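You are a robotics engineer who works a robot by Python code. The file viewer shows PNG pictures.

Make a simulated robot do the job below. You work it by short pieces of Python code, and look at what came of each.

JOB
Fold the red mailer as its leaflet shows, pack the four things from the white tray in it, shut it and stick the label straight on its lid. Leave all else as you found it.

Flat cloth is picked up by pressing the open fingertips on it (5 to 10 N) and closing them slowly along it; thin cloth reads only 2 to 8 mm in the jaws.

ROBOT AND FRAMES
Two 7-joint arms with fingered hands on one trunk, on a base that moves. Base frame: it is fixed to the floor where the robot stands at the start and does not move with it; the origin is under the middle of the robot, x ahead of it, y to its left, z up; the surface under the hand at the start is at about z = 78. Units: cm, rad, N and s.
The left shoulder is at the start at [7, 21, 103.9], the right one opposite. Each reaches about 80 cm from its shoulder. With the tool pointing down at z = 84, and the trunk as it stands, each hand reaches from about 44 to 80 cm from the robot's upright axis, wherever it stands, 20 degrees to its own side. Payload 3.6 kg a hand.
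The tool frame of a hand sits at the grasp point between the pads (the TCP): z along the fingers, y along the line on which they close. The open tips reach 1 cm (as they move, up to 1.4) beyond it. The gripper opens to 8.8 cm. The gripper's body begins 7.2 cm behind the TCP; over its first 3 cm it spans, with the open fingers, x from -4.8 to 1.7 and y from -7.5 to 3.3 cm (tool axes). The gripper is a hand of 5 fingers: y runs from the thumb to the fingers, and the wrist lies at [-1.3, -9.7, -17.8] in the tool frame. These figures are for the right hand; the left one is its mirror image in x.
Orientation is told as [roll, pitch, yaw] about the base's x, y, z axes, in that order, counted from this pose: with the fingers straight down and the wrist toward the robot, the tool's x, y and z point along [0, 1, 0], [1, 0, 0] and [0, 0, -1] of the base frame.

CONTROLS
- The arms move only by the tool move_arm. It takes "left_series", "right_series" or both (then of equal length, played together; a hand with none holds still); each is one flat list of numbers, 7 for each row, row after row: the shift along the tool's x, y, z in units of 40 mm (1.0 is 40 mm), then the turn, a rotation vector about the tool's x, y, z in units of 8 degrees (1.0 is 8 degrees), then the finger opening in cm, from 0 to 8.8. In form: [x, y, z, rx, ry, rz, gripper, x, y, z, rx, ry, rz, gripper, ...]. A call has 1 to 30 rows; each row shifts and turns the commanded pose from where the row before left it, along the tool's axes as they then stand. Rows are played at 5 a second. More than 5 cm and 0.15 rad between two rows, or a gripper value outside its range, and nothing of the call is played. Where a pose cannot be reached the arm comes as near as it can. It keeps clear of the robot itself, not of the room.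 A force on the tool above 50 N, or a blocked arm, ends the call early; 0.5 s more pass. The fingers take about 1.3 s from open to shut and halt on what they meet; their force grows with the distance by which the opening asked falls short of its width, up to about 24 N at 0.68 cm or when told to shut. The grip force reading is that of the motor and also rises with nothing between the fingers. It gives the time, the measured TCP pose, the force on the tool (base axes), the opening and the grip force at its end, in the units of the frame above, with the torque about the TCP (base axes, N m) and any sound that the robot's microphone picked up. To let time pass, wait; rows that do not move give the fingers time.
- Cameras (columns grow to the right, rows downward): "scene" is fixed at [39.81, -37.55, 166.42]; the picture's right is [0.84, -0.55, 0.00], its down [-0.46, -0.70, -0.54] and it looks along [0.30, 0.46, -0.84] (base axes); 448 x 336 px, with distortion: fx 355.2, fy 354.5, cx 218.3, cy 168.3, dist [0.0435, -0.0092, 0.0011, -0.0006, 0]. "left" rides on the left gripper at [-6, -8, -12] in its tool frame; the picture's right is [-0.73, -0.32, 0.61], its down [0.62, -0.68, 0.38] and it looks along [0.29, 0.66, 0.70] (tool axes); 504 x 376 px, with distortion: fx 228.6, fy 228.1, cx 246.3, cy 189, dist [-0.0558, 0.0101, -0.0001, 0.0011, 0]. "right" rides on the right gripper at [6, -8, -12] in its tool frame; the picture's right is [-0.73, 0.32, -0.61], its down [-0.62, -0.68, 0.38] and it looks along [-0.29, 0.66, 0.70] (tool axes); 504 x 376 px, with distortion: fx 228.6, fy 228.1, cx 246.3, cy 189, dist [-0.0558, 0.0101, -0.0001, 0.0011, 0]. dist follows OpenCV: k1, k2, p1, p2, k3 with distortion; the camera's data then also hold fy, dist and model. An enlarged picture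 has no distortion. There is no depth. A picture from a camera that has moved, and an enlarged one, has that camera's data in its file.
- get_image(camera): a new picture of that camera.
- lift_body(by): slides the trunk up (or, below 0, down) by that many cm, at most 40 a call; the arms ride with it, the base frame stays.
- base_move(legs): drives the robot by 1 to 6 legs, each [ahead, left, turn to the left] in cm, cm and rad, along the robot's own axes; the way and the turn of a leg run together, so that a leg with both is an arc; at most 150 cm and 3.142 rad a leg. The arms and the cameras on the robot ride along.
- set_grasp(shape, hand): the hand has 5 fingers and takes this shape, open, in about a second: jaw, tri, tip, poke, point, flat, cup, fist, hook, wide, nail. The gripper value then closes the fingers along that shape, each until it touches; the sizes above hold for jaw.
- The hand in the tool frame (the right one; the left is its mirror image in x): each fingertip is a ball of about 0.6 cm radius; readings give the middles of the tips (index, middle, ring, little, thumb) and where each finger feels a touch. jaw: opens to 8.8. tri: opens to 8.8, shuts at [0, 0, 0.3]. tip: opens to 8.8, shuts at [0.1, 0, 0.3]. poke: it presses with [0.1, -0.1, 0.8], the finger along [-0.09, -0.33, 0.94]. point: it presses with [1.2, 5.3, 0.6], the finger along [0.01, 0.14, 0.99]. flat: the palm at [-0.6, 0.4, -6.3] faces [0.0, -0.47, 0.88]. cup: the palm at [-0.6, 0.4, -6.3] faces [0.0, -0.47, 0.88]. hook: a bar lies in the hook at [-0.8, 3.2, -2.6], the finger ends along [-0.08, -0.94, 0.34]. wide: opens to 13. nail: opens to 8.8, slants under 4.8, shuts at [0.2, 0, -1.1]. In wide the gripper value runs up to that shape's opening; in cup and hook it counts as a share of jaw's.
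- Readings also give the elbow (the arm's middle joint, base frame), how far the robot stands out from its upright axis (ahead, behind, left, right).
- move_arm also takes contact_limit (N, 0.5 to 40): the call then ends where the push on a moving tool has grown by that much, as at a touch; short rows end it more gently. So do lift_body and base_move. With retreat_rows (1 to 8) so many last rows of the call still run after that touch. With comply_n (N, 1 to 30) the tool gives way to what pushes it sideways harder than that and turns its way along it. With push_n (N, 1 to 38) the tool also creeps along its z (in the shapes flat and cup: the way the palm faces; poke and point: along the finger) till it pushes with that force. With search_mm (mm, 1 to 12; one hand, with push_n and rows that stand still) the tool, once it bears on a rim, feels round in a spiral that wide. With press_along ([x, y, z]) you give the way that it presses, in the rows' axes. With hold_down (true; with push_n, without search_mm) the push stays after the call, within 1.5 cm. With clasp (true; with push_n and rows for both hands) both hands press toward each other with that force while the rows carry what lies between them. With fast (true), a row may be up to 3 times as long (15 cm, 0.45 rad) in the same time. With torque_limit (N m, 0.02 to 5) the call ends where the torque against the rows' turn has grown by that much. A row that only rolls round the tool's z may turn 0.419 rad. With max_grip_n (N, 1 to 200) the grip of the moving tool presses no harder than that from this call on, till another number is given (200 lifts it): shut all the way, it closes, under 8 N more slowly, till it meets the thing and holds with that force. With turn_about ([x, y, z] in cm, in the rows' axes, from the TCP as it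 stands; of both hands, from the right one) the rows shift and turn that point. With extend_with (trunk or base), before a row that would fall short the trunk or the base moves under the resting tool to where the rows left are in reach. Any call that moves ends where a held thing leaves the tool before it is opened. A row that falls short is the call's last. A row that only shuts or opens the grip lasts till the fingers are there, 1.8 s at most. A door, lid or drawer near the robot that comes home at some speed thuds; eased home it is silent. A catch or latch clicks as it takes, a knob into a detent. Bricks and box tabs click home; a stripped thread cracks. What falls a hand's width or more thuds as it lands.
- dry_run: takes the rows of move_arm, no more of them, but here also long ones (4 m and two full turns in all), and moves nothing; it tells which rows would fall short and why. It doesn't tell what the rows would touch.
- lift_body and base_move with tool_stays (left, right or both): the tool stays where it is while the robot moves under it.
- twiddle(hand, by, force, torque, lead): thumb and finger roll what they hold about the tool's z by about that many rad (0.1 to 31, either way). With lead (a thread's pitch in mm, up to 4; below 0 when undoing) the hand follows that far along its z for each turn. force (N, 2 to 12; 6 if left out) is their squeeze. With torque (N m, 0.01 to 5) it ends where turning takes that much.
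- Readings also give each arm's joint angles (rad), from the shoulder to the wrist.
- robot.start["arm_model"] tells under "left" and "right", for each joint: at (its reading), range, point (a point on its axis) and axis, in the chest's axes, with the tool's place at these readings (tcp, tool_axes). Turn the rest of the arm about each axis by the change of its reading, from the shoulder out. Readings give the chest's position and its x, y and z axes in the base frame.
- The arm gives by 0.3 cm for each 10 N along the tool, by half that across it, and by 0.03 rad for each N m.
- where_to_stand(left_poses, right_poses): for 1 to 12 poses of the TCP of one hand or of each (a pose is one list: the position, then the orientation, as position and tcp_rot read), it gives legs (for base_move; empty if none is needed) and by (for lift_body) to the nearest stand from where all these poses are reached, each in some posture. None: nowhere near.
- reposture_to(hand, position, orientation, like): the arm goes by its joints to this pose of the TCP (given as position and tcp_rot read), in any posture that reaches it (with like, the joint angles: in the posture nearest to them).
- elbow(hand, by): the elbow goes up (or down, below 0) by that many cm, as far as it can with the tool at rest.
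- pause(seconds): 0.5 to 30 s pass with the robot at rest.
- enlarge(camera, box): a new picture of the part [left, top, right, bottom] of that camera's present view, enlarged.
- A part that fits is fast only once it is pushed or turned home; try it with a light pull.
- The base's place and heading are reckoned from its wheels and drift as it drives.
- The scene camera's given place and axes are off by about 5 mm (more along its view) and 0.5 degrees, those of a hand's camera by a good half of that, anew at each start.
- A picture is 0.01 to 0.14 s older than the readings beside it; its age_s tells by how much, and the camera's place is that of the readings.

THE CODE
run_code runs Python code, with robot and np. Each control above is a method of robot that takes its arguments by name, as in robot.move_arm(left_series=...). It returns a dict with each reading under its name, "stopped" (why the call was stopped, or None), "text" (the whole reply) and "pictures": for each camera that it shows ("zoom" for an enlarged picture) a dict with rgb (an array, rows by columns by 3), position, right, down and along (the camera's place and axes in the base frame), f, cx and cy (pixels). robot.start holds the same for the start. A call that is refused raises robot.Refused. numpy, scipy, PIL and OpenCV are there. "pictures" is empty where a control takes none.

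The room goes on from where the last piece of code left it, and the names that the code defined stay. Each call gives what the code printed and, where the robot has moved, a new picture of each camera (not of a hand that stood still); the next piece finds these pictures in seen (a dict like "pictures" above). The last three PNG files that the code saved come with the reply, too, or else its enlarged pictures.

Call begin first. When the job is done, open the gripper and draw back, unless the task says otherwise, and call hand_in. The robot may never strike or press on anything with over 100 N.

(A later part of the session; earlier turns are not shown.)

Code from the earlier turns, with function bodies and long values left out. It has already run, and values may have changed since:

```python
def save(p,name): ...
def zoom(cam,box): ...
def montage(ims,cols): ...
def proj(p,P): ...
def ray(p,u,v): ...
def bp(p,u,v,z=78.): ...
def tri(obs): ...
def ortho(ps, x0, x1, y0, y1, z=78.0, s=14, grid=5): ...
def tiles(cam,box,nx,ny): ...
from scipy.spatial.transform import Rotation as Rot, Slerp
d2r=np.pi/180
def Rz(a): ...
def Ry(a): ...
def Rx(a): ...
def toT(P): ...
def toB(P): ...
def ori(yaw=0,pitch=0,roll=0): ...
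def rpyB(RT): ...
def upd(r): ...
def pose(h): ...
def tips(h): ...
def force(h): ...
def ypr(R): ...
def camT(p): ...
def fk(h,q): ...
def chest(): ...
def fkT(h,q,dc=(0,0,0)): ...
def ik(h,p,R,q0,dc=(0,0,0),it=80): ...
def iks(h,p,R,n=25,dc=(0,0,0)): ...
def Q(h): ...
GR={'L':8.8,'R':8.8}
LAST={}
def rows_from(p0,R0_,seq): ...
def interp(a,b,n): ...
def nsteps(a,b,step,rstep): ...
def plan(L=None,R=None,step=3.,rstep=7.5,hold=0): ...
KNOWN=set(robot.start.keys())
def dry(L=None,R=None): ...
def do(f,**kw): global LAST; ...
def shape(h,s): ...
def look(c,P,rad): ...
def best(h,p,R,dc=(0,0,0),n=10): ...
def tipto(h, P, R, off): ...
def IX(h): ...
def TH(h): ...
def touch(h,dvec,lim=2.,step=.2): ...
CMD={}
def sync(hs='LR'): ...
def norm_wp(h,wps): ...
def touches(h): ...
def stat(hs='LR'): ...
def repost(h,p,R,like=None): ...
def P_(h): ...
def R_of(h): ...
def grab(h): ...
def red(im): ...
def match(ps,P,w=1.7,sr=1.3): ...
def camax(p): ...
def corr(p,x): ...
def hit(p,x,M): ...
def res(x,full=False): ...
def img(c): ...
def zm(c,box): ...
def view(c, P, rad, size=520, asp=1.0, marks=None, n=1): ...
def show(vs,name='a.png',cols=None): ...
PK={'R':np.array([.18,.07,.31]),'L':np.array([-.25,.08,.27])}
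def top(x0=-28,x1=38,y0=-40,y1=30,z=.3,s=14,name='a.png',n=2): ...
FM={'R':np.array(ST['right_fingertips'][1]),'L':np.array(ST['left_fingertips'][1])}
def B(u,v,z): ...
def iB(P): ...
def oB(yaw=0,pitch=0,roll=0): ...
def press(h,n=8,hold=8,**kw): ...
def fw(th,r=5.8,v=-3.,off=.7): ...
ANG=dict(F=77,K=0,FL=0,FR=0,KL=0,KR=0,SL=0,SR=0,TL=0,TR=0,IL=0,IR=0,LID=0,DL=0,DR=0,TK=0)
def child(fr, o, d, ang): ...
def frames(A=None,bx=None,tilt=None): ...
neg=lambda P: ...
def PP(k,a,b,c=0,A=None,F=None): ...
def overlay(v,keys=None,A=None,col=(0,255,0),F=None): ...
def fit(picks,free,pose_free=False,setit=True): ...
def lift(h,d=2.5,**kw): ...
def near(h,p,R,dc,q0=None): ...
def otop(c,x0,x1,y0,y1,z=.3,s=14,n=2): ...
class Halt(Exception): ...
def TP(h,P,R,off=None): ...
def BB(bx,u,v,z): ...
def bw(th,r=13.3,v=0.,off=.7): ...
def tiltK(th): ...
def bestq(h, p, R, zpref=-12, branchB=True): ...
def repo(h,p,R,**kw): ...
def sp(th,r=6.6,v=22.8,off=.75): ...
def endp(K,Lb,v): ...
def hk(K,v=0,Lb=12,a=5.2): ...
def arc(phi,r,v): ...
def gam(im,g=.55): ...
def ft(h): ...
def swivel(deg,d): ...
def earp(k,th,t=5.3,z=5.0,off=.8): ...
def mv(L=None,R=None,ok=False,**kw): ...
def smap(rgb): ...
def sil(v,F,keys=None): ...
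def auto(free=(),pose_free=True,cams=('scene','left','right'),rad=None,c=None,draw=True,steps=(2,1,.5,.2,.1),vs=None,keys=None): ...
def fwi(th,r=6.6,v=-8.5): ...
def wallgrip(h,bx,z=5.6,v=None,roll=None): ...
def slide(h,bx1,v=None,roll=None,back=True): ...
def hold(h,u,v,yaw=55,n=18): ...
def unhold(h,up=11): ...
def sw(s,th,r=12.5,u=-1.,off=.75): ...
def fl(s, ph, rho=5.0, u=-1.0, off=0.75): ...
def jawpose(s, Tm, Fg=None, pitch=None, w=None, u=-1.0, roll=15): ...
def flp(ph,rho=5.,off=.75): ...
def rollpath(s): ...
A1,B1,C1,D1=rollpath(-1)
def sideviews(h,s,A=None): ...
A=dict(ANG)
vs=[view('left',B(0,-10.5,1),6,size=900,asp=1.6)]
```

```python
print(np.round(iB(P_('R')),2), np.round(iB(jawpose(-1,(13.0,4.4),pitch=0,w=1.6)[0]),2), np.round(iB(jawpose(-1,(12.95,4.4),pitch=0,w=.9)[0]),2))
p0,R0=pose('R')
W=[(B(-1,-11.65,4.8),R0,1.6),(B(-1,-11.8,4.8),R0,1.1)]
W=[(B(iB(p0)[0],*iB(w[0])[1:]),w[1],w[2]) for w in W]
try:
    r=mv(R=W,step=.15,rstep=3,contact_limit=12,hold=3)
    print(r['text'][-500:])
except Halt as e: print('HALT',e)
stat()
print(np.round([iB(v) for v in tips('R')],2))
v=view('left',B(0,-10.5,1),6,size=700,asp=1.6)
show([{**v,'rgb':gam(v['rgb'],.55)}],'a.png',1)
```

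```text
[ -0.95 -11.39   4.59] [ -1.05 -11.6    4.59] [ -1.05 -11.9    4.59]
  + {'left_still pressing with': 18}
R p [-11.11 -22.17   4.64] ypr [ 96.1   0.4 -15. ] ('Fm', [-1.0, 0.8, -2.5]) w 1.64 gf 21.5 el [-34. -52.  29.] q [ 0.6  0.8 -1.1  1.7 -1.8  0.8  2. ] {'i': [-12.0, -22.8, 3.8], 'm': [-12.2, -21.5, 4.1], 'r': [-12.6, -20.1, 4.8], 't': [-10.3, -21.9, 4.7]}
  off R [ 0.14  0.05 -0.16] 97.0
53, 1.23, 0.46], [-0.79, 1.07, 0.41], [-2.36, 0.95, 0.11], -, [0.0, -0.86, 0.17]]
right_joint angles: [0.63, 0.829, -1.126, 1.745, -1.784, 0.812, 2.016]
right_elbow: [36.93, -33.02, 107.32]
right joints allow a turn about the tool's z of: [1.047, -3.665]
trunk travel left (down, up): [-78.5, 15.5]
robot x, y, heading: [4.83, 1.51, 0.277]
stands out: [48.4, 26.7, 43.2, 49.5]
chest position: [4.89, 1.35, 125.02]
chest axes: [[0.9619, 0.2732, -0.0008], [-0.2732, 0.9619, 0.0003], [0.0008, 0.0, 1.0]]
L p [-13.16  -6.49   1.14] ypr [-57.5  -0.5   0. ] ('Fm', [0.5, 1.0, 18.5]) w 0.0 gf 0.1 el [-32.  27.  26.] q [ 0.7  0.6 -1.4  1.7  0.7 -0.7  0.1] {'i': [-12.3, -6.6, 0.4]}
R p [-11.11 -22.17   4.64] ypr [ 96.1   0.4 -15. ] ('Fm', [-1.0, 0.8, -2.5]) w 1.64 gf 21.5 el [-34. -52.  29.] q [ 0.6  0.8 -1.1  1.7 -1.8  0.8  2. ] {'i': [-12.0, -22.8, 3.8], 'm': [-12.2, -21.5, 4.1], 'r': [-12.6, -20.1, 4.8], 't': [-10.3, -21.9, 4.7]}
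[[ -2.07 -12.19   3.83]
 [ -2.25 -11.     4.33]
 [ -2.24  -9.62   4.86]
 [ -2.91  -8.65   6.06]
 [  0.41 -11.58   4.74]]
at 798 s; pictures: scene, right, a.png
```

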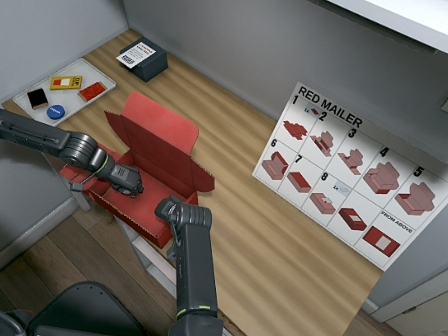

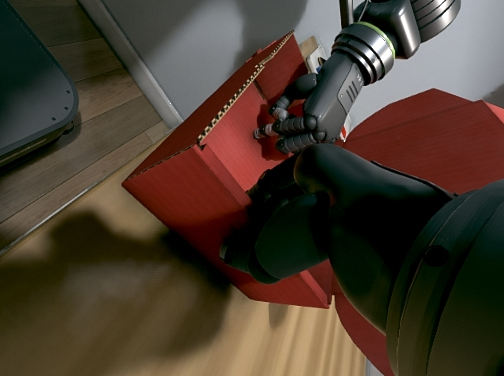

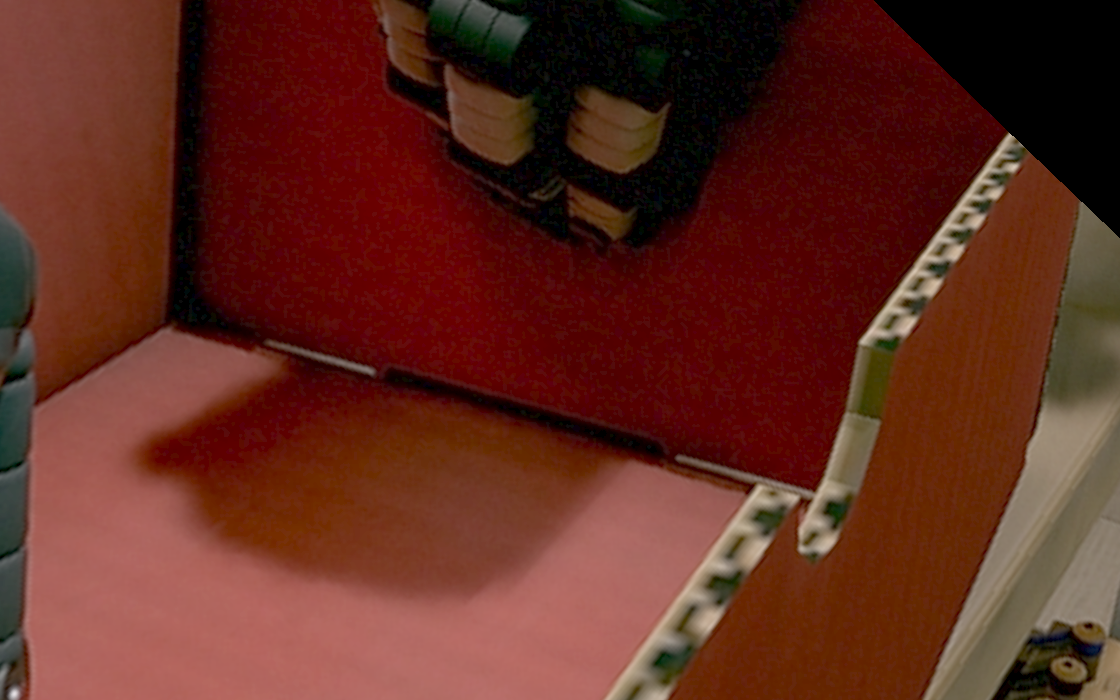

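```python
import types
G=globals(); used=set()
def names(co):
    s=set(co.co_names)
    for c_ in co.co_consts:
        if isinstance(c_,types.CodeType): s|=names(c_)
    return s
for k_,f_ in list(G.items()):
    if isinstance(f_,types.FunctionType) and f_.__globals__ is G: used|=names(f_.__code__)
print(sorted(n for n in used if n in G and not isinstance(G[n],(types.FunctionType,types.ModuleType))))
print(sorted(n for n in G if isinstance(G[n],types.FunctionType)))
```

```text
['AM', 'ANG', 'BX', 'CAL', 'CMD', 'FM', 'FP', 'GR', 'HA', 'HB', 'HN', 'HW', 'Halt', 'KNOWN', 'LAST', 'OBS', 'PK', 'POLY', 'R0', 'Rot', 'ST', 'ST_T', 'TO', 'TR', 'XC', 'ZH', 'd2r', 'piv', 'r_', 'rg', 'robot', 'x']
['B', 'BB', 'IX', 'PP', 'P_', 'Q', 'R_of', 'Rx', 'Ry', 'Rz', 'TH', 'TP', '_mv', 'arc', 'auto', 'best', 'bestq', 'bp', 'bw', 'camT', 'camax', 'chest', 'child', 'corr', 'do', 'dry', 'earp', 'endp', 'f', 'f_', 'fit', 'fk', 'fkT', 'fl', 'flp', 'force', 'frames', 'ft', 'fw', 'fwi', 'gam', 'grab', 'hit', 'hk', 'hold', 'iB', 'ik', 'iks', 'img', 'interp', 'jawpose', 'least_squares', 'lift', 'look', 'match', 'minimize', 'montage', 'mv', 'names', 'near', 'neg', 'norm_wp', 'nsteps', 'oB', 'ori', 'ortho', 'otop', 'overlay', 'plan', 'pose', 'press', 'proj', 'ray', 'red', 'repo', 'repost', 'res', 'rollpath', 'rows_from', 'rpyB', 'save', 'shape', 'show', 'sideviews', 'sil', 'slide', 'smap', 'sp', 'stat', 'sw', 'swivel', 'sync', 'tiles', 'tiltK', 'tips', 'tipto', 'toB', 'toT', 'top', 'touch', 'touches', 'tri', 'unhold', 'upd', 'view', 'wallgrip', 'ypr', 'zm', 'zoom']
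at 798 s; pictures: none, as the robot has not moved
```

```python
R0=np.array([[0,1,0],[1,0,0],[0,0,-1.]])
_CONST={k_:(G[k_].copy() if hasattr(G[k_],'copy') else G[k_]) for k_ in ['R0','TR','TO','FM','PK','HA','HB','HW','ZH']}
stat()
print(np.round([iB(t_) for t_ in tips('R')],2))
for h_ in 'LR': print(CMD[h_][0], Rot.from_matrix(pose(h_)[1].T@CMD[h_][1]).magnitude()/d2r)
print(LAST['text'][:900])
```

```text
L p [-13.16  -6.49   1.14] ypr [-57.5  -0.5   0. ] ('Fm', [0.5, 1.0, 18.5]) w 0.0 gf 0.1 el [-32.  27.  26.] q [ 0.7  0.6 -1.4  1.7  0.7 -0.7  0.1] {'i': [-13.1, -7.2, 0.2]}
R p [-11.11 -22.17   4.64] ypr [ 96.1   0.4 -15. ] ('Fm', [-1.0, 0.8, -2.5]) w 1.64 gf 21.5 el [-34. -52.  29.] q [ 0.6  0.8 -1.1  1.7 -1.8  0.8  2. ] {'i': [-11.6, -21.0, 4.0], 'm': [-10.4, -21.0, 4.4], 'r': [-8.9, -21.0, 5.1], 't': [-11.0, -23.0, 4.5]}
[[ -1.07 -10.3    4.18]
 [  0.1  -10.38   4.73]
 [  1.46 -10.68   5.25]
 [  2.44 -10.46   6.59]
 [ -0.75 -12.99   4.42]]
[-13.15  -6.71   1.22] 0.18118515678170855
[-11.25 -22.22   4.8 ] 0.21464130452728442
clock: 798.3
left_position: [45.2, 15.89, 79.14]
left_tcp_rot: [0.0, -0.008, -0.738]
left_ft_force: [-0.2, 1.7, 18.7]
left_mean force: [0.23, 1.05, 18.52]
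left_still pressing with: 18
left_ft_torque: [-0.09, -0.02, 0.01]
left_width: 0.0
left_finger_force: 0.1
left_shape: poke
left_fingertips: [[-0.19, 0.32, 0.25], [0.78, -0.33, -3.91], [2.07, -0.57, -4.63], [3.14, -0.85, -5.3], [-0.48, -0.16, -3.43]]
left_touch: [[-0.38, 0.62, 0.9], -, -, -, -]
left_joint angles: [0.684, 0.609, -1.354, 1.73, 0.719, -0.728, 0.148]
left_elbow: [18.45, 43.04, 104.35]
right_position: [51.29, 1.29, 82.64]
right_tcp_rot: [-0.262, 0.007, 1.942]
right_ft_force: [-0.8, 0.3, -2.8]
right_mean force: [-1.22, 0.52, -2.51]
right_ft_torque: [0.02, 0.01, 0.07]
right_width: 1.64
right_finger_force: 21.5
right_shape: jaw
right_fingertips: [[0.38, 1.47, 0.36], [-0.9, 1.39, 0.14], [-2.35, 1.1, -0.01], [-3.64, 1.32, -1.05],
at 798 s; pictures: none, as the robot has not moved
```

```python
Rr=CMD['R'][1]
try:
    mv(R=[(B(-.9,-11.55,4.8),Rr,2.6)],step=.2,hold=3,contact_limit=10)
    print(np.round([iB(t_) for t_ in tips('R')],2))
    mv(R=[(B(-.9,-11.45,3.6),Rr,2.9),(B(-.9,-11.35,2.5),Rr,3.1)],step=.3,hold=2,contact_limit=6)
except Halt as e: print('HALT',e)
print(np.round([iB(t_) for t_ in tips('R')],2))
v_=view('left',B(0,-10.5,2),6,size=600,asp=1.6)
show([{**v_,'rgb':gam(v_['rgb'],.55)}],'a.png',1)
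```

```text
+ {'left_still pressing with': 18}
R p [-11.16 -21.91   4.68] ypr [ 96.    0.5 -15. ] ('Fm', [-0.2, 0.4, 0.8]) w 2.65 gf 0.1 el [-34. -51.  29.] q [ 0.6  0.8 -1.1  1.7 -1.8  0.8  2. ] {'i': [-11.7, -20.4, 4.0], 't': [-11.0, -23.0, 4.5]}
[[ -1.12  -9.55   4.29]
 [  0.16  -9.54   4.58]
 [  1.42  -9.86   5.32]
 [  2.44  -9.71   6.56]
 [ -0.81 -13.08   4.54]]
  + {'left_still pressing with': 18}
R p [-11.03 -21.46   2.24] ypr [ 96.    0.5 -15. ] ('Fm', [-0.1, 1.0, 0.8]) w 3.14 gf 0.1 el [-34. -51.  28.] q [ 0.6  0.8 -1.1  1.7 -1.8  0.8  2. ] {'i': [-11.5, -19.8, 1.8]}
  off R [ 0.22  0.31 -0.26] 0.1
[[ -1.01  -8.87   1.81]
 [  0.42  -8.96   2.21]
 [  1.67  -8.93   2.83]
 [  2.62  -8.75   4.16]
 [ -0.58 -13.26   1.89]]
at 803 s; pictures: scene, right, a.png
```

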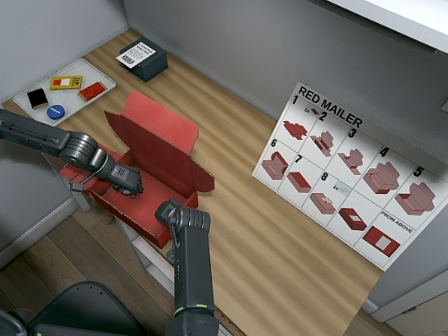

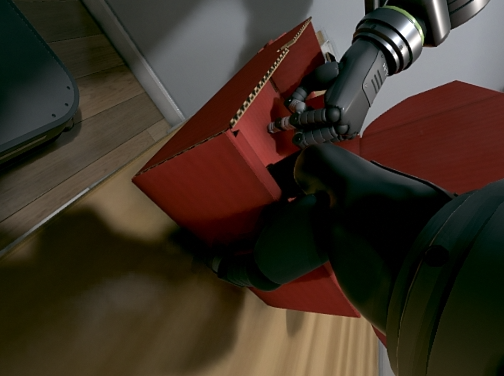

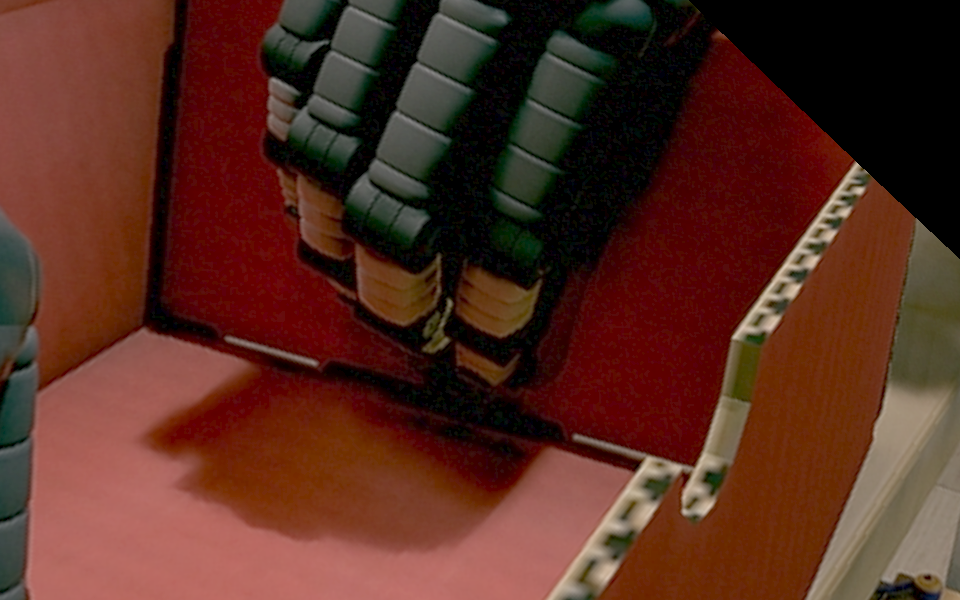

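```python
try:
    r_=mv(R=[(B(-.9,-11.45,2.55),Rr,2.2),(B(-.9,-11.7,2.55),Rr,1.4),(B(-.9,-11.85,2.55),Rr,0.6)],step=.12,hold=3,contact_limit=14)
    print([l for l in r_['text'].split('\n') if 'ound' in l or 'click' in l])
except Halt as e: print('HALT',e)
print(np.round([iB(t_) for t_ in tips('R')],2)); stat('L')
v_=view('left',B(0,-10.5,2),6,size=600,asp=1.6)
show([{**v_,'rgb':gam(v_['rgb'],.55)}],'a.png',1)
```

```text
+ {'left_still pressing with': 18}
R p [-11.1  -22.27   2.36] ypr [ 96.    0.5 -15. ] ('Fm', [2.2, -2.3, 0.2]) w 1.53 gf 23.5 el [-35. -51.  28.] q [ 0.6  0.8 -1.1  1.7 -1.8  0.8  2. ] {'i': [-11.6, -21.4, 1.9], 'm': [-10.1, -21.3, 2.3], 'r': [-8.9, -21.2, 3.0], 't': [-11.0, -23.0, 2.2]}
[]
[[ -1.07 -10.78   2.11]
 [  0.19 -10.57   2.42]
 [  1.41 -10.63   2.97]
 [  2.47 -10.52   4.21]
 [ -0.78 -12.88   2.3 ]]
L p [-13.14  -6.52   1.13] ypr [-57.5  -0.5   0.1] ('Fm', [0.5, 1.0, 19.4]) w 0.0 gf 0.1 el [-32.  27.  26.] q [ 0.7  0.6 -1.4  1.7  0.7 -0.7  0.1] {'i': [-13.1, -7.3, 0.3]}
at 806 s; pictures: scene, right, a.png
```

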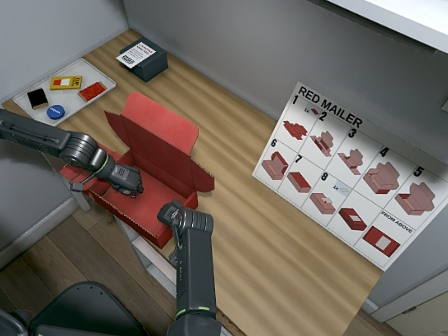

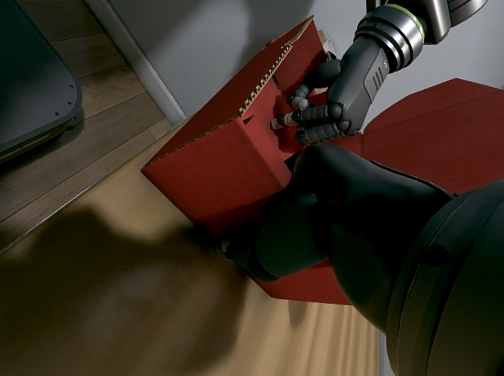

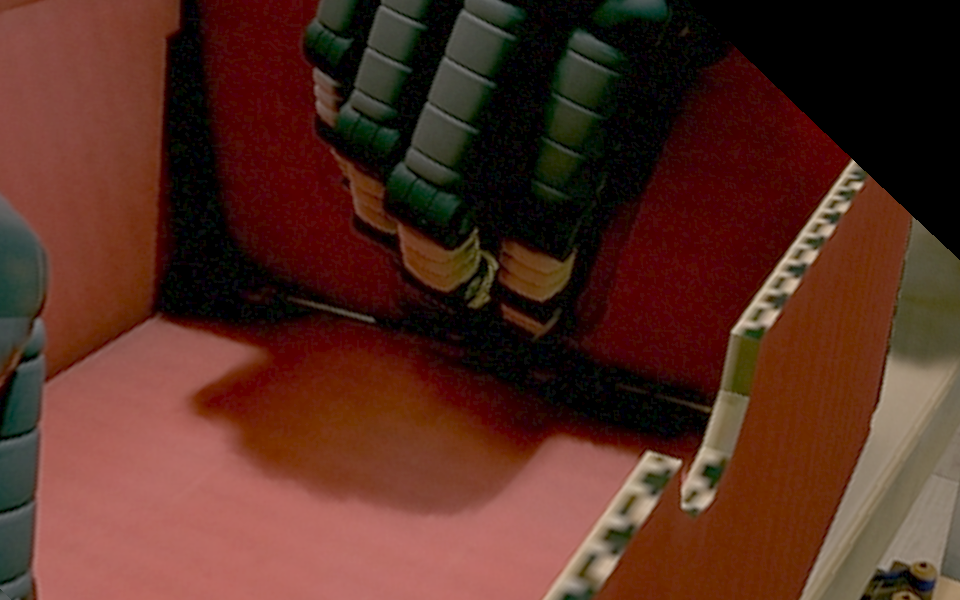

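```python
print(LAST['text']); print(KNOWN)
A_=dict(ANG); A_.update(SR=90,TR=90,IR=90)
v_=view('left',B(3,-11.3,1),3.5,size=600,asp=2.2)
v2_={**v_,'rgb':gam(v_['rgb'],.42)}
show([v2_,overlay(v2_,['base','SR','TR','IR'],A=A_)],'a.png',1)
```

```text
clock: 805.2
left_position: [45.23, 15.86, 79.13]
left_tcp_rot: [0.001, -0.008, -0.738]
left_ft_force: [0.4, 2.0, 18.6]
left_mean force: [0.24, 1.15, 19.39]
left_still pressing with: 18
left_ft_torque: [-0.11, -0.08, 0.04]
left_width: 0.0
left_finger_force: 0.1
left_shape: poke
left_fingertips: [[-0.11, 0.21, 0.24], [0.78, -0.33, -3.91], [2.07, -0.57, -4.63], [3.14, -0.85, -5.3], [-0.48, -0.16, -3.43]]
left_touch: [[-0.38, 0.7, 0.81], -, -, -, -]
left_joint angles: [0.684, 0.611, -1.354, 1.731, 0.719, -0.728, 0.148]
left_elbow: [18.45, 43.04, 104.35]
right_position: [51.33, 1.2, 80.36]
right_tcp_rot: [-0.262, 0.009, 1.94]
right_ft_force: [3.9, -2.8, -0.4]
right_mean force: [2.7, -1.63, 0.2]
right_ft_torque: [0.0, 0.02, 0.06]
right_width: 1.53
right_finger_force: 23.5
right_shape: jaw
right_fingertips: [[0.33, 1.09, 0.16], [-0.97, 1.31, 0.19], [-2.29, 1.25, -0.03], [-3.64, 1.36, -0.95], [-0.02, -1.01, 0.08]]
right_touch: [[0.46, 0.93, 0.3], [-1.06, 0.88, 0.3], [-2.37, 0.82, -0.05], -, [0.01, -0.69, 0.14]]
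right_joint angles: [0.602, 0.799, -1.133, 1.677, -1.775, 0.78, 1.957]
right_elbow: [36.27, -32.75, 106.42]
right joints allow a turn about the tool's z of: [1.047, -3.665]
trunk travel left (down, up): [-78.5, 15.5]
robot x, y, heading: [4.83, 1.51, 0.277]
stands out: [48.5, 26.7, 43.1, 48.9]
chest position: [5.05, 1.22, 124.91]
chest axes: [[0.962, 0.2731, -0.0013], [-0.2731, 0.962, 0.0009], [0.0014, -0.0005, 1.0]]
{'left_position', 'robot x, y, heading', 'right_joint angles', 'chest position', 'right_ft_torque', 'left_ft_force', 'right_width', 'text', 'clock', 'left_fingertips', 'right_shape', 'left_joint angles', 'pictures', 'right_elbow', 'left_ft_torque', 'right_ft_force', 'stopped', 'left_elbow', 'left_width', 'chest axes', 'trunk travel left (down, up)', 'arm_model', 'right_fingertips', 'left_finger_force', 'right_tcp_rot', 'left_tcp_rot', 'right_position', 'left_shape', 'right_finger_force', 'stands out'}
at 806 s; pictures: a.png
```

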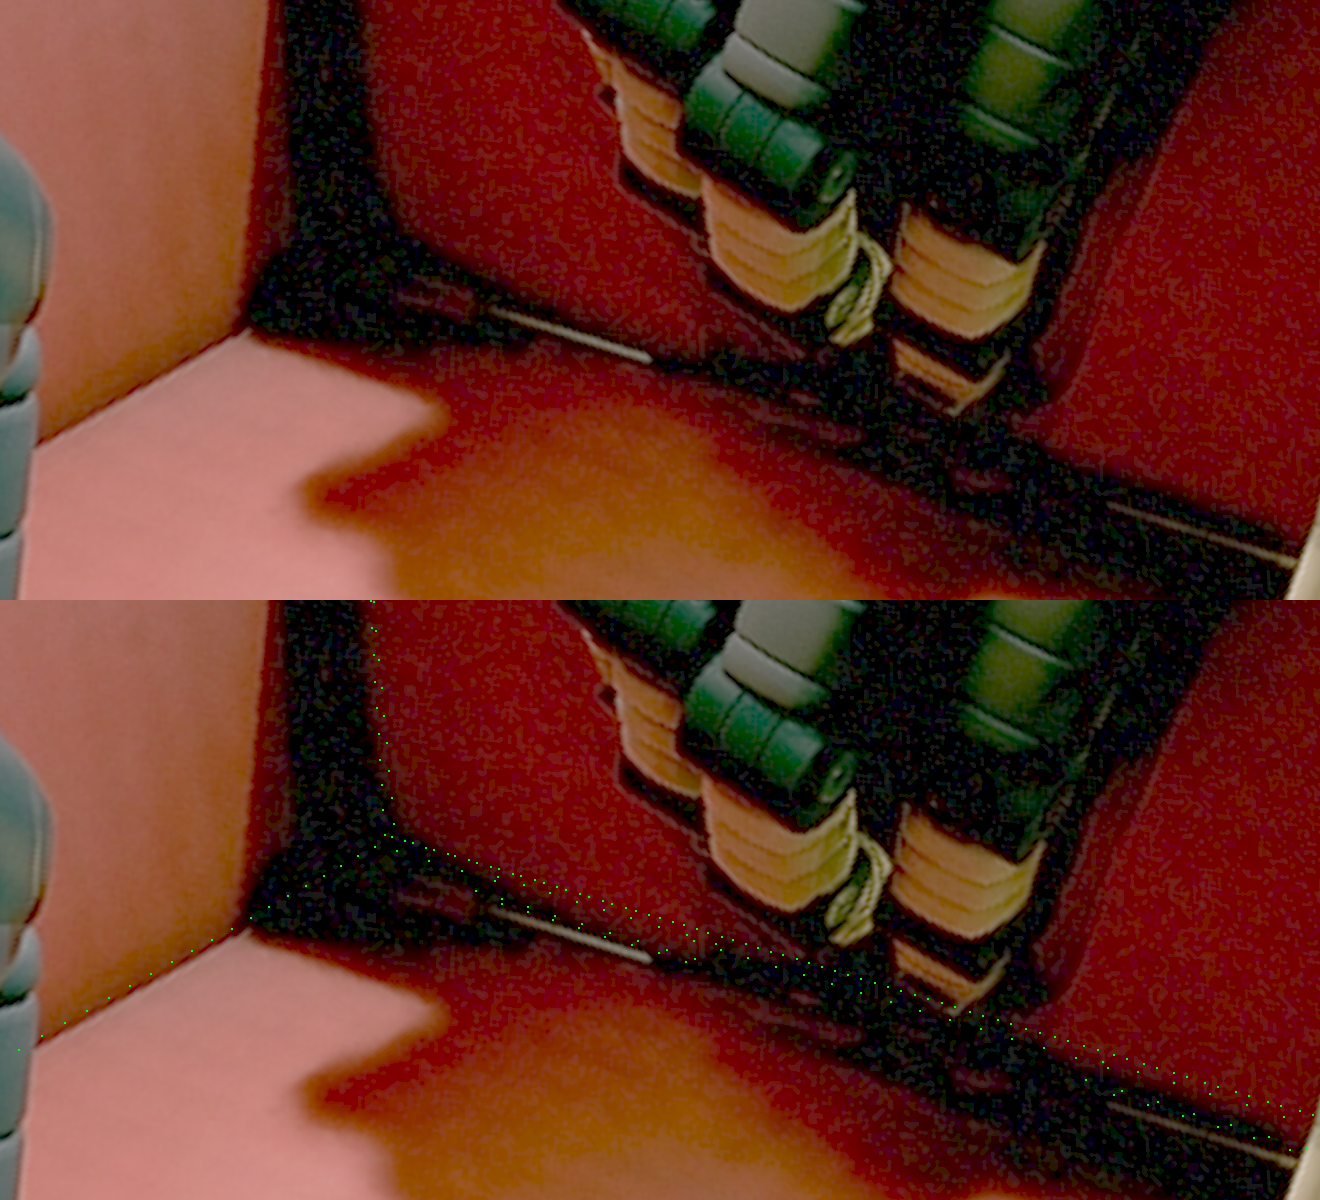

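```python
def jR(s,pitch,roll=15): return oB(-90*s,pitch)@Ry(s*roll)
print(Rot.from_matrix(jR(-1,0).T@Rr).magnitude()/d2r)
try:
    mv(R=[(B(-.9,-11.85,2.6),jR(-1,-9),0.)],step=.12,rstep=2,hold=3,contact_limit=14)
except Halt as e: print('HALT',e)
print(np.round([iB(t_) for t_ in tips('R')],2)); stat('L')
v_=view('left',B(1,-11.3,2.5),5,size=600,asp=1.8)
show([{**v_,'rgb':gam(v_['rgb'],.45)}],'a.png',1)
```

```text
0.7479924830797702
  + {'left_still pressing with': 18}
R p [-11.13 -22.51   2.29] ypr [ 96.5  -8.4 -14.8] ('Fm', [1.1, -5.6, 0.1]) w 0.99 gf 24.2 el [-35. -51.  28.] q [ 0.5  0.8 -1.1  1.6 -1.5  0.8  1.7] {'i': [-11.6, -22.0, 2.2], 'm': [-10.3, -21.9, 2.4], 'r': [-9.0, -21.8, 3.1], 'l': [-8.0, -21.6, 4.4], 't': [-11.1, -22.9, 2.2]}
[[ -1.21 -11.29   2.13]
 [  0.02 -11.19   2.42]
 [  1.31 -11.14   3.07]
 [  2.46 -11.3    4.26]
 [ -0.81 -12.92   2.07]]
L p [-13.15  -6.5    1.13] ypr [-57.5  -0.3   0.1] ('Fm', [0.6, 2.1, 19.3]) w 0.0 gf 0.0 el [-32.  27.  26.] q [ 0.7  0.6 -1.4  1.7  0.7 -0.7  0.1] {'i': [-13.2, -7.2, 0.2]}
at 808 s; pictures: scene, right, a.png
```

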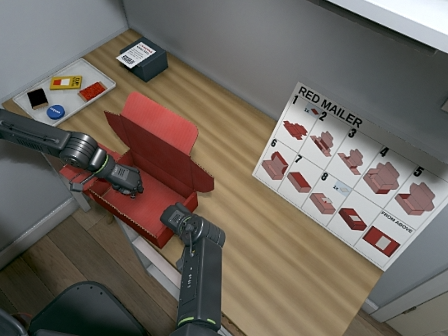

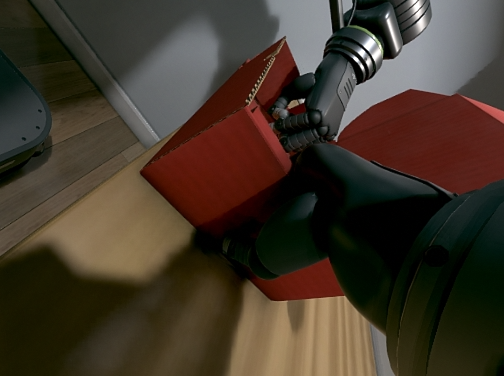

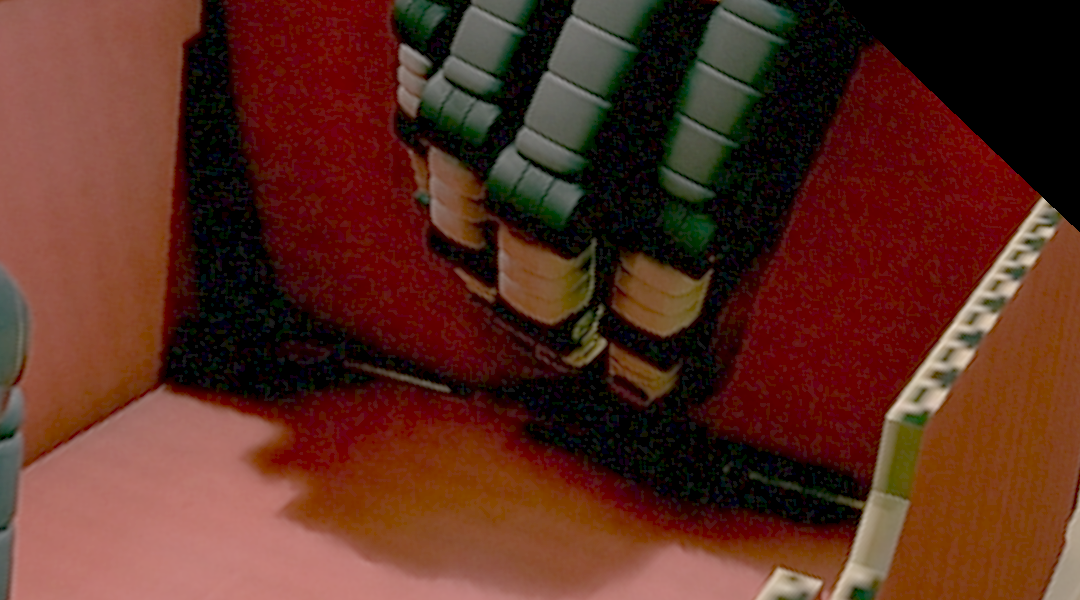

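```python
try:
    mv(R=[(B(-.9,-12.0,2.6),jR(-1,-9),0.),(B(-.9,-12.0,2.5),jR(-1,4),0.)],step=.12,rstep=2,hold=3,contact_limit=14)
except Halt as e: print('HALT',e)
print(np.round([iB(t_) for t_ in tips('R')],2)); stat('L')
v_=view('left',B(1,-11.3,2.5),5,size=600,asp=1.8)
show([{**v_,'rgb':gam(v_['rgb'],.45)}],'a.png',1)
```

```text
+ {'left_still pressing with': 18}
R p [-11.11 -22.49   2.33] ypr [ 96.6   4.2 -15. ] ('Fm', [-0.6, -3.1, 0.2]) w 0.8 gf 24.2 el [-34. -51.  28.] q [ 0.6  0.8 -1.2  1.7 -1.9  0.8  2. ] {'i': [-11.4, -22.1, 2.0], 'm': [-10.1, -21.9, 2.2], 'r': [-8.9, -21.7, 2.9], 'l': [-8.0, -21.6, 4.2], 't': [-11.2, -22.9, 2.2]}
[[ -1.18 -11.24   1.92]
 [  0.2  -11.19   2.25]
 [  1.35 -11.17   3.  ]
 [  2.41 -11.19   4.12]
 [ -0.91 -12.91   2.19]]
L p [-12.92  -6.6    1.28] ypr [-57.4  -0.4   0.2] ('Fm', [0.3, 1.9, 19.5]) w 0.0 gf 0.0 el [-32.  27.  26.] q [ 0.7  0.6 -1.4  1.7  0.7 -0.7  0.1] {'i': [-12.9, -7.4, 0.3]}
at 810 s; pictures: scene, right, a.png
```

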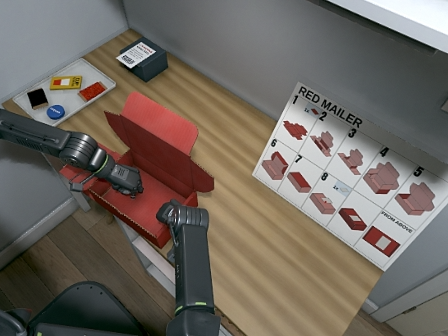

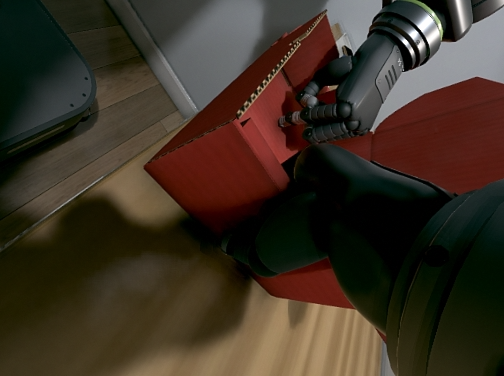

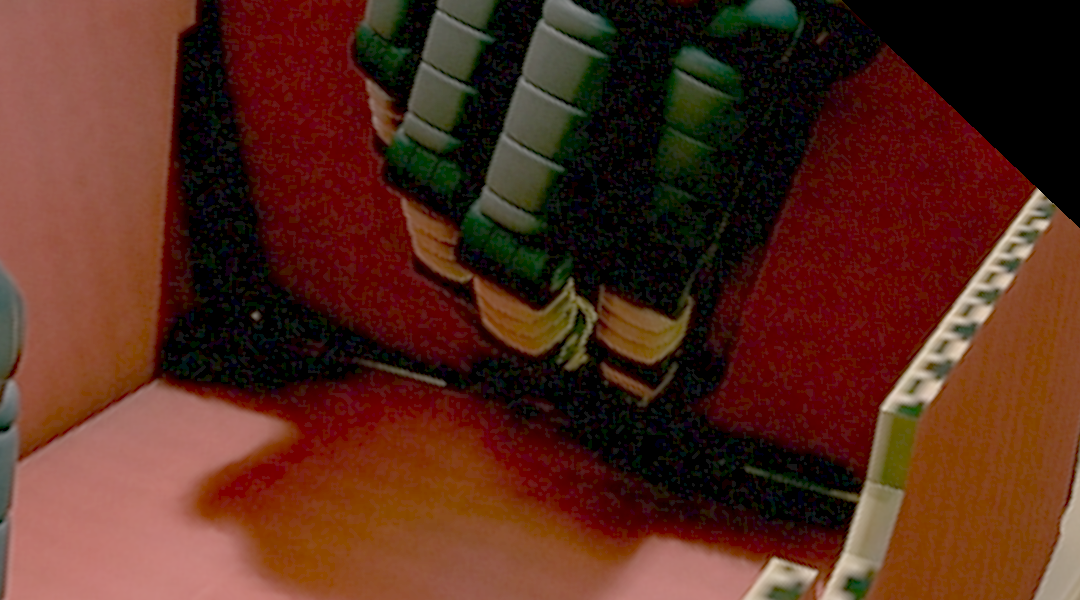

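```python
try:
    mv(R=[(B(-.9,-11.7,2.55),jR(-1,0),1.6),(B(-.9,-11.3,2.55),jR(-1,0),2.8)],step=.15,rstep=2,hold=3,contact_limit=14)
except Halt as e: print('HALT',e)
print(np.round([iB(t_) for t_ in tips('R')],2)); stat('L')
v_=view('left',B(1,-11.3,2.5),5,size=600,asp=1.8)
show([{**v_,'rgb':gam(v_['rgb'],.45)}],'a.png',1)
```

```text
+ {'left_still pressing with': 18, 'heard': 'click, click, click, click'}
R p [-11.21 -21.57   2.55] ypr [ 96.2   0.2 -15.1] ('Fm', [-0.2, 0.3, 0.1]) w 2.72 gf 0.1 el [-34. -51.  28.] q [ 0.6  0.8 -1.1  1.7 -1.8  0.8  2. ] 
[[ -1.19  -9.08   2.23]
 [  0.23  -9.25   2.53]
 [  1.4   -9.17   3.13]
 [  2.46  -8.92   4.45]
 [ -0.78 -13.26   2.28]]
L p [-12.94  -6.59   1.28] ypr [-57.4  -0.4   0.1] ('Fm', [0.3, 1.7, 19.2]) w 0.0 gf 0.0 el [-32.  27.  26.] q [ 0.7  0.6 -1.4  1.7  0.7 -0.7  0.1] {'i': [-12.9, -7.4, 0.4]}
at 812 s; pictures: scene, right, a.png
```

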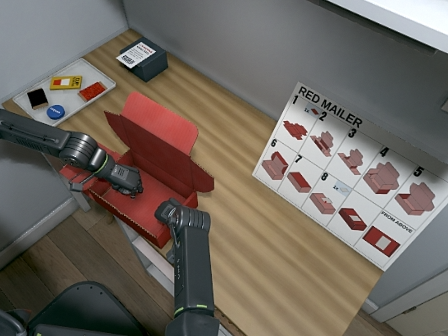

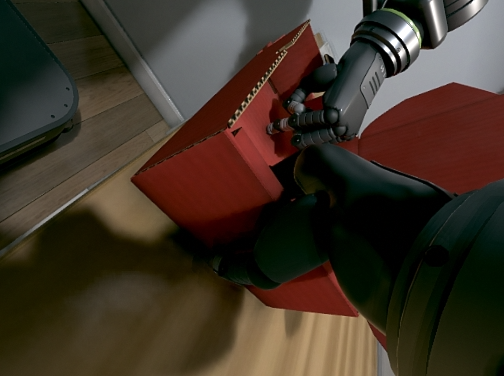

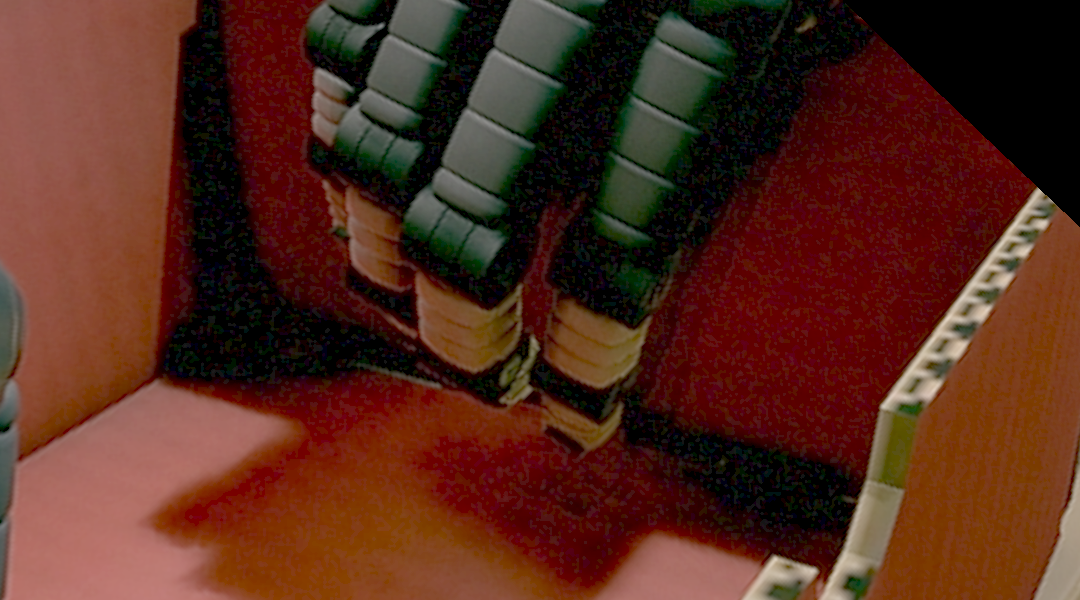

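```python
try:
    mv(R=[(B(-.9,-11.6,2.6),jR(-1,0),4.)],step=.3,hold=1,contact_limit=8,quiet=True)
    mv(R=[(B(-.9,-11.6,12),jR(-1,0),4.)],step=1,contact_limit=6)
except Halt as e: print('HALT',e)
ANG.update(SR=90,TR=90,IR=90,FR=90,KR=90)
v_=view('left',B(1,-11.3,3.5),6,size=600,asp=1.5); v2_=view('right',B(0,-11.3,4),9,size=600,asp=1.2)
show([{**v_,'rgb':gam(v_['rgb'],.45)},{**v2_,'rgb':gam(v2_['rgb'],.6)}],'a.png',2)
```

```text
  + {'left_still pressing with': 18}
  + {'left_still pressing with': 18}
R p [-11.24 -21.96  11.99] ypr [ 96.2   0.2 -15.1] ('F', [0.5, 0.2, 0.5]) w 3.95 gf 0.0 el [-33. -53.  32.] q [ 0.7  0.9 -1.1  1.9 -1.8  0.9  2.2]
at 818 s; pictures: scene, right, a.png
```

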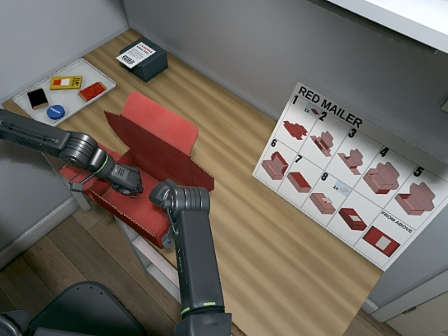

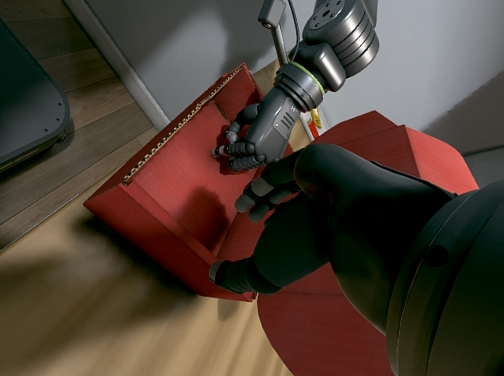

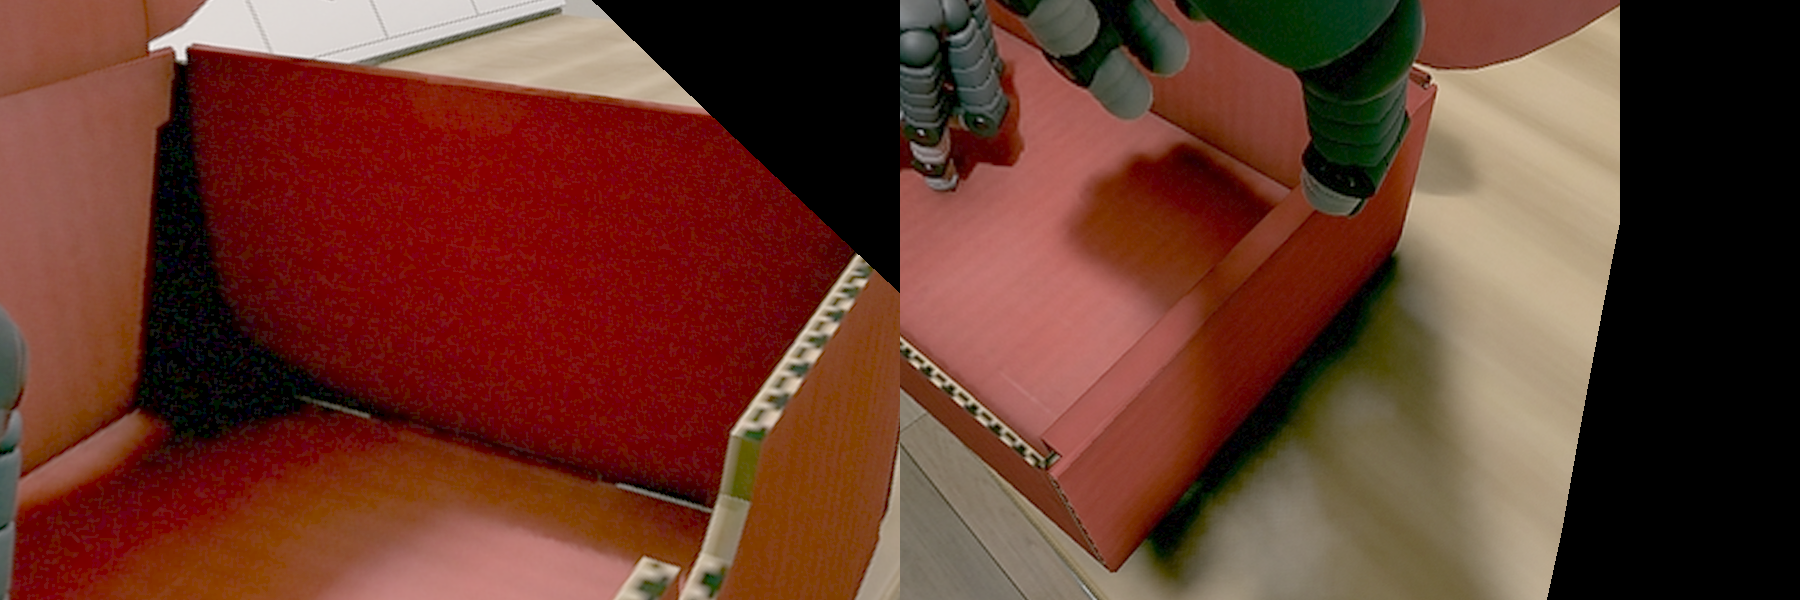

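```python
print(FM,PK)
unhold('L',12)
mv(L=(np.array([-17,8,22.]),oB(-45,-10),None),R=(np.array([-14,-24,21.]),oB(62,0),None),step=2.5,rstep=6)
```

```text
{'R': array([-0.97,  8.87, -1.62]), 'L': array([ 0.95,  8.8 , -1.59])} {'R': array([0.18, 0.07, 0.31]), 'L': array([-0.25,  0.08,  0.27])}
  off L [-0.36  0.19 -0.88] 0.7
L p [-16.92   7.95  21.89] ypr [-38.7 -10.    0.2] ('F', [-0.3, -0.4, -0.1]) w 0.0 gf 0.0 el [-43.  41.  41.] q [ 0.7  1.4 -1.   2.5  0.8 -0.8  0.6] 
R p [-13.98 -23.87  20.87] ypr [68.5 -0.2 -0.3] ('F', [-0.0, 0.2, -0.2]) w 3.95 gf 0.1 el [-35. -56.  36.] q [ 0.8  1.1 -1.   2.2 -1.8  1.1  2.9]
at 824 s; pictures: scene, right, left
```

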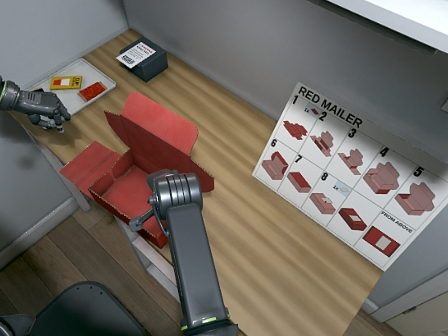

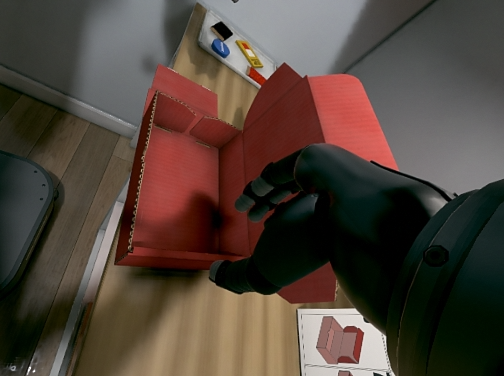

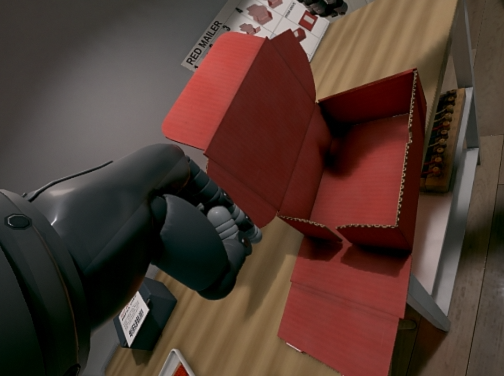

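```python
auto(('LID','SL'))
shape('R','fist'); shape('R','poke'); GR['R']=0; shape('L','flat')
sync('LR')
repo('R',np.array([-14,-24,21.]),oB(55,0))
pL,RL=TP('L',B(-12,24,14),oB(-45,-28)); print(pL)
repo('L',pL,RL)
stat()
```

```text
BX [-11.75 -10.47   6.04] {'LID': -3.1, 'SL': 1.2}
ik [ 1.01  1.11 -1.22  2.21  1.29 -0.94 -0.01] [-34.24 -57.17  39.07]
R p [-14.04 -24.03  21.01] ypr [61.1  0.1 -0.2] ('F', [0.3, 0.2, 0.3]) w 0.01 gf 0.0 el [-34. -57.  39.] q [ 1.   1.1 -1.2  2.2  1.3 -0.9 -0. ] 
[-32.27  15.81   8.46]
ik [ 0.26  1.6  -1.66  2.21 -1.83 -0.69  2.55] [-49.2   41.76  44.71]
L p [-32.33  15.85   8.45] ypr [-38.9 -28.2   0.2] ('F', [-0.7, -0.3, -0.3]) w 0.0 gf 0.0 el [-49.  42.  45.] q [ 0.1  1.6 -1.5  2.2 -1.8 -0.7  2.5] 
L p [-32.33  15.85   8.45] ypr [-38.9 -28.2   0.2] ('F', [-0.7, -0.3, -0.3]) w 0.0 gf 0.0 el [-49.  42.  45.] q [ 0.1  1.6 -1.5  2.2 -1.8 -0.7  2.5] 
R p [-14.01 -24.01  21.03] ypr [61.1  0.2 -0.1] ('F', [-0.7, 0.1, -0.7]) w 0.01 gf 0.0 el [-35. -57.  40.] q [ 1.   1.1 -1.2  2.2  1.3 -0.9 -0. ]
at 834 s; pictures: scene, right, left, a.png
```

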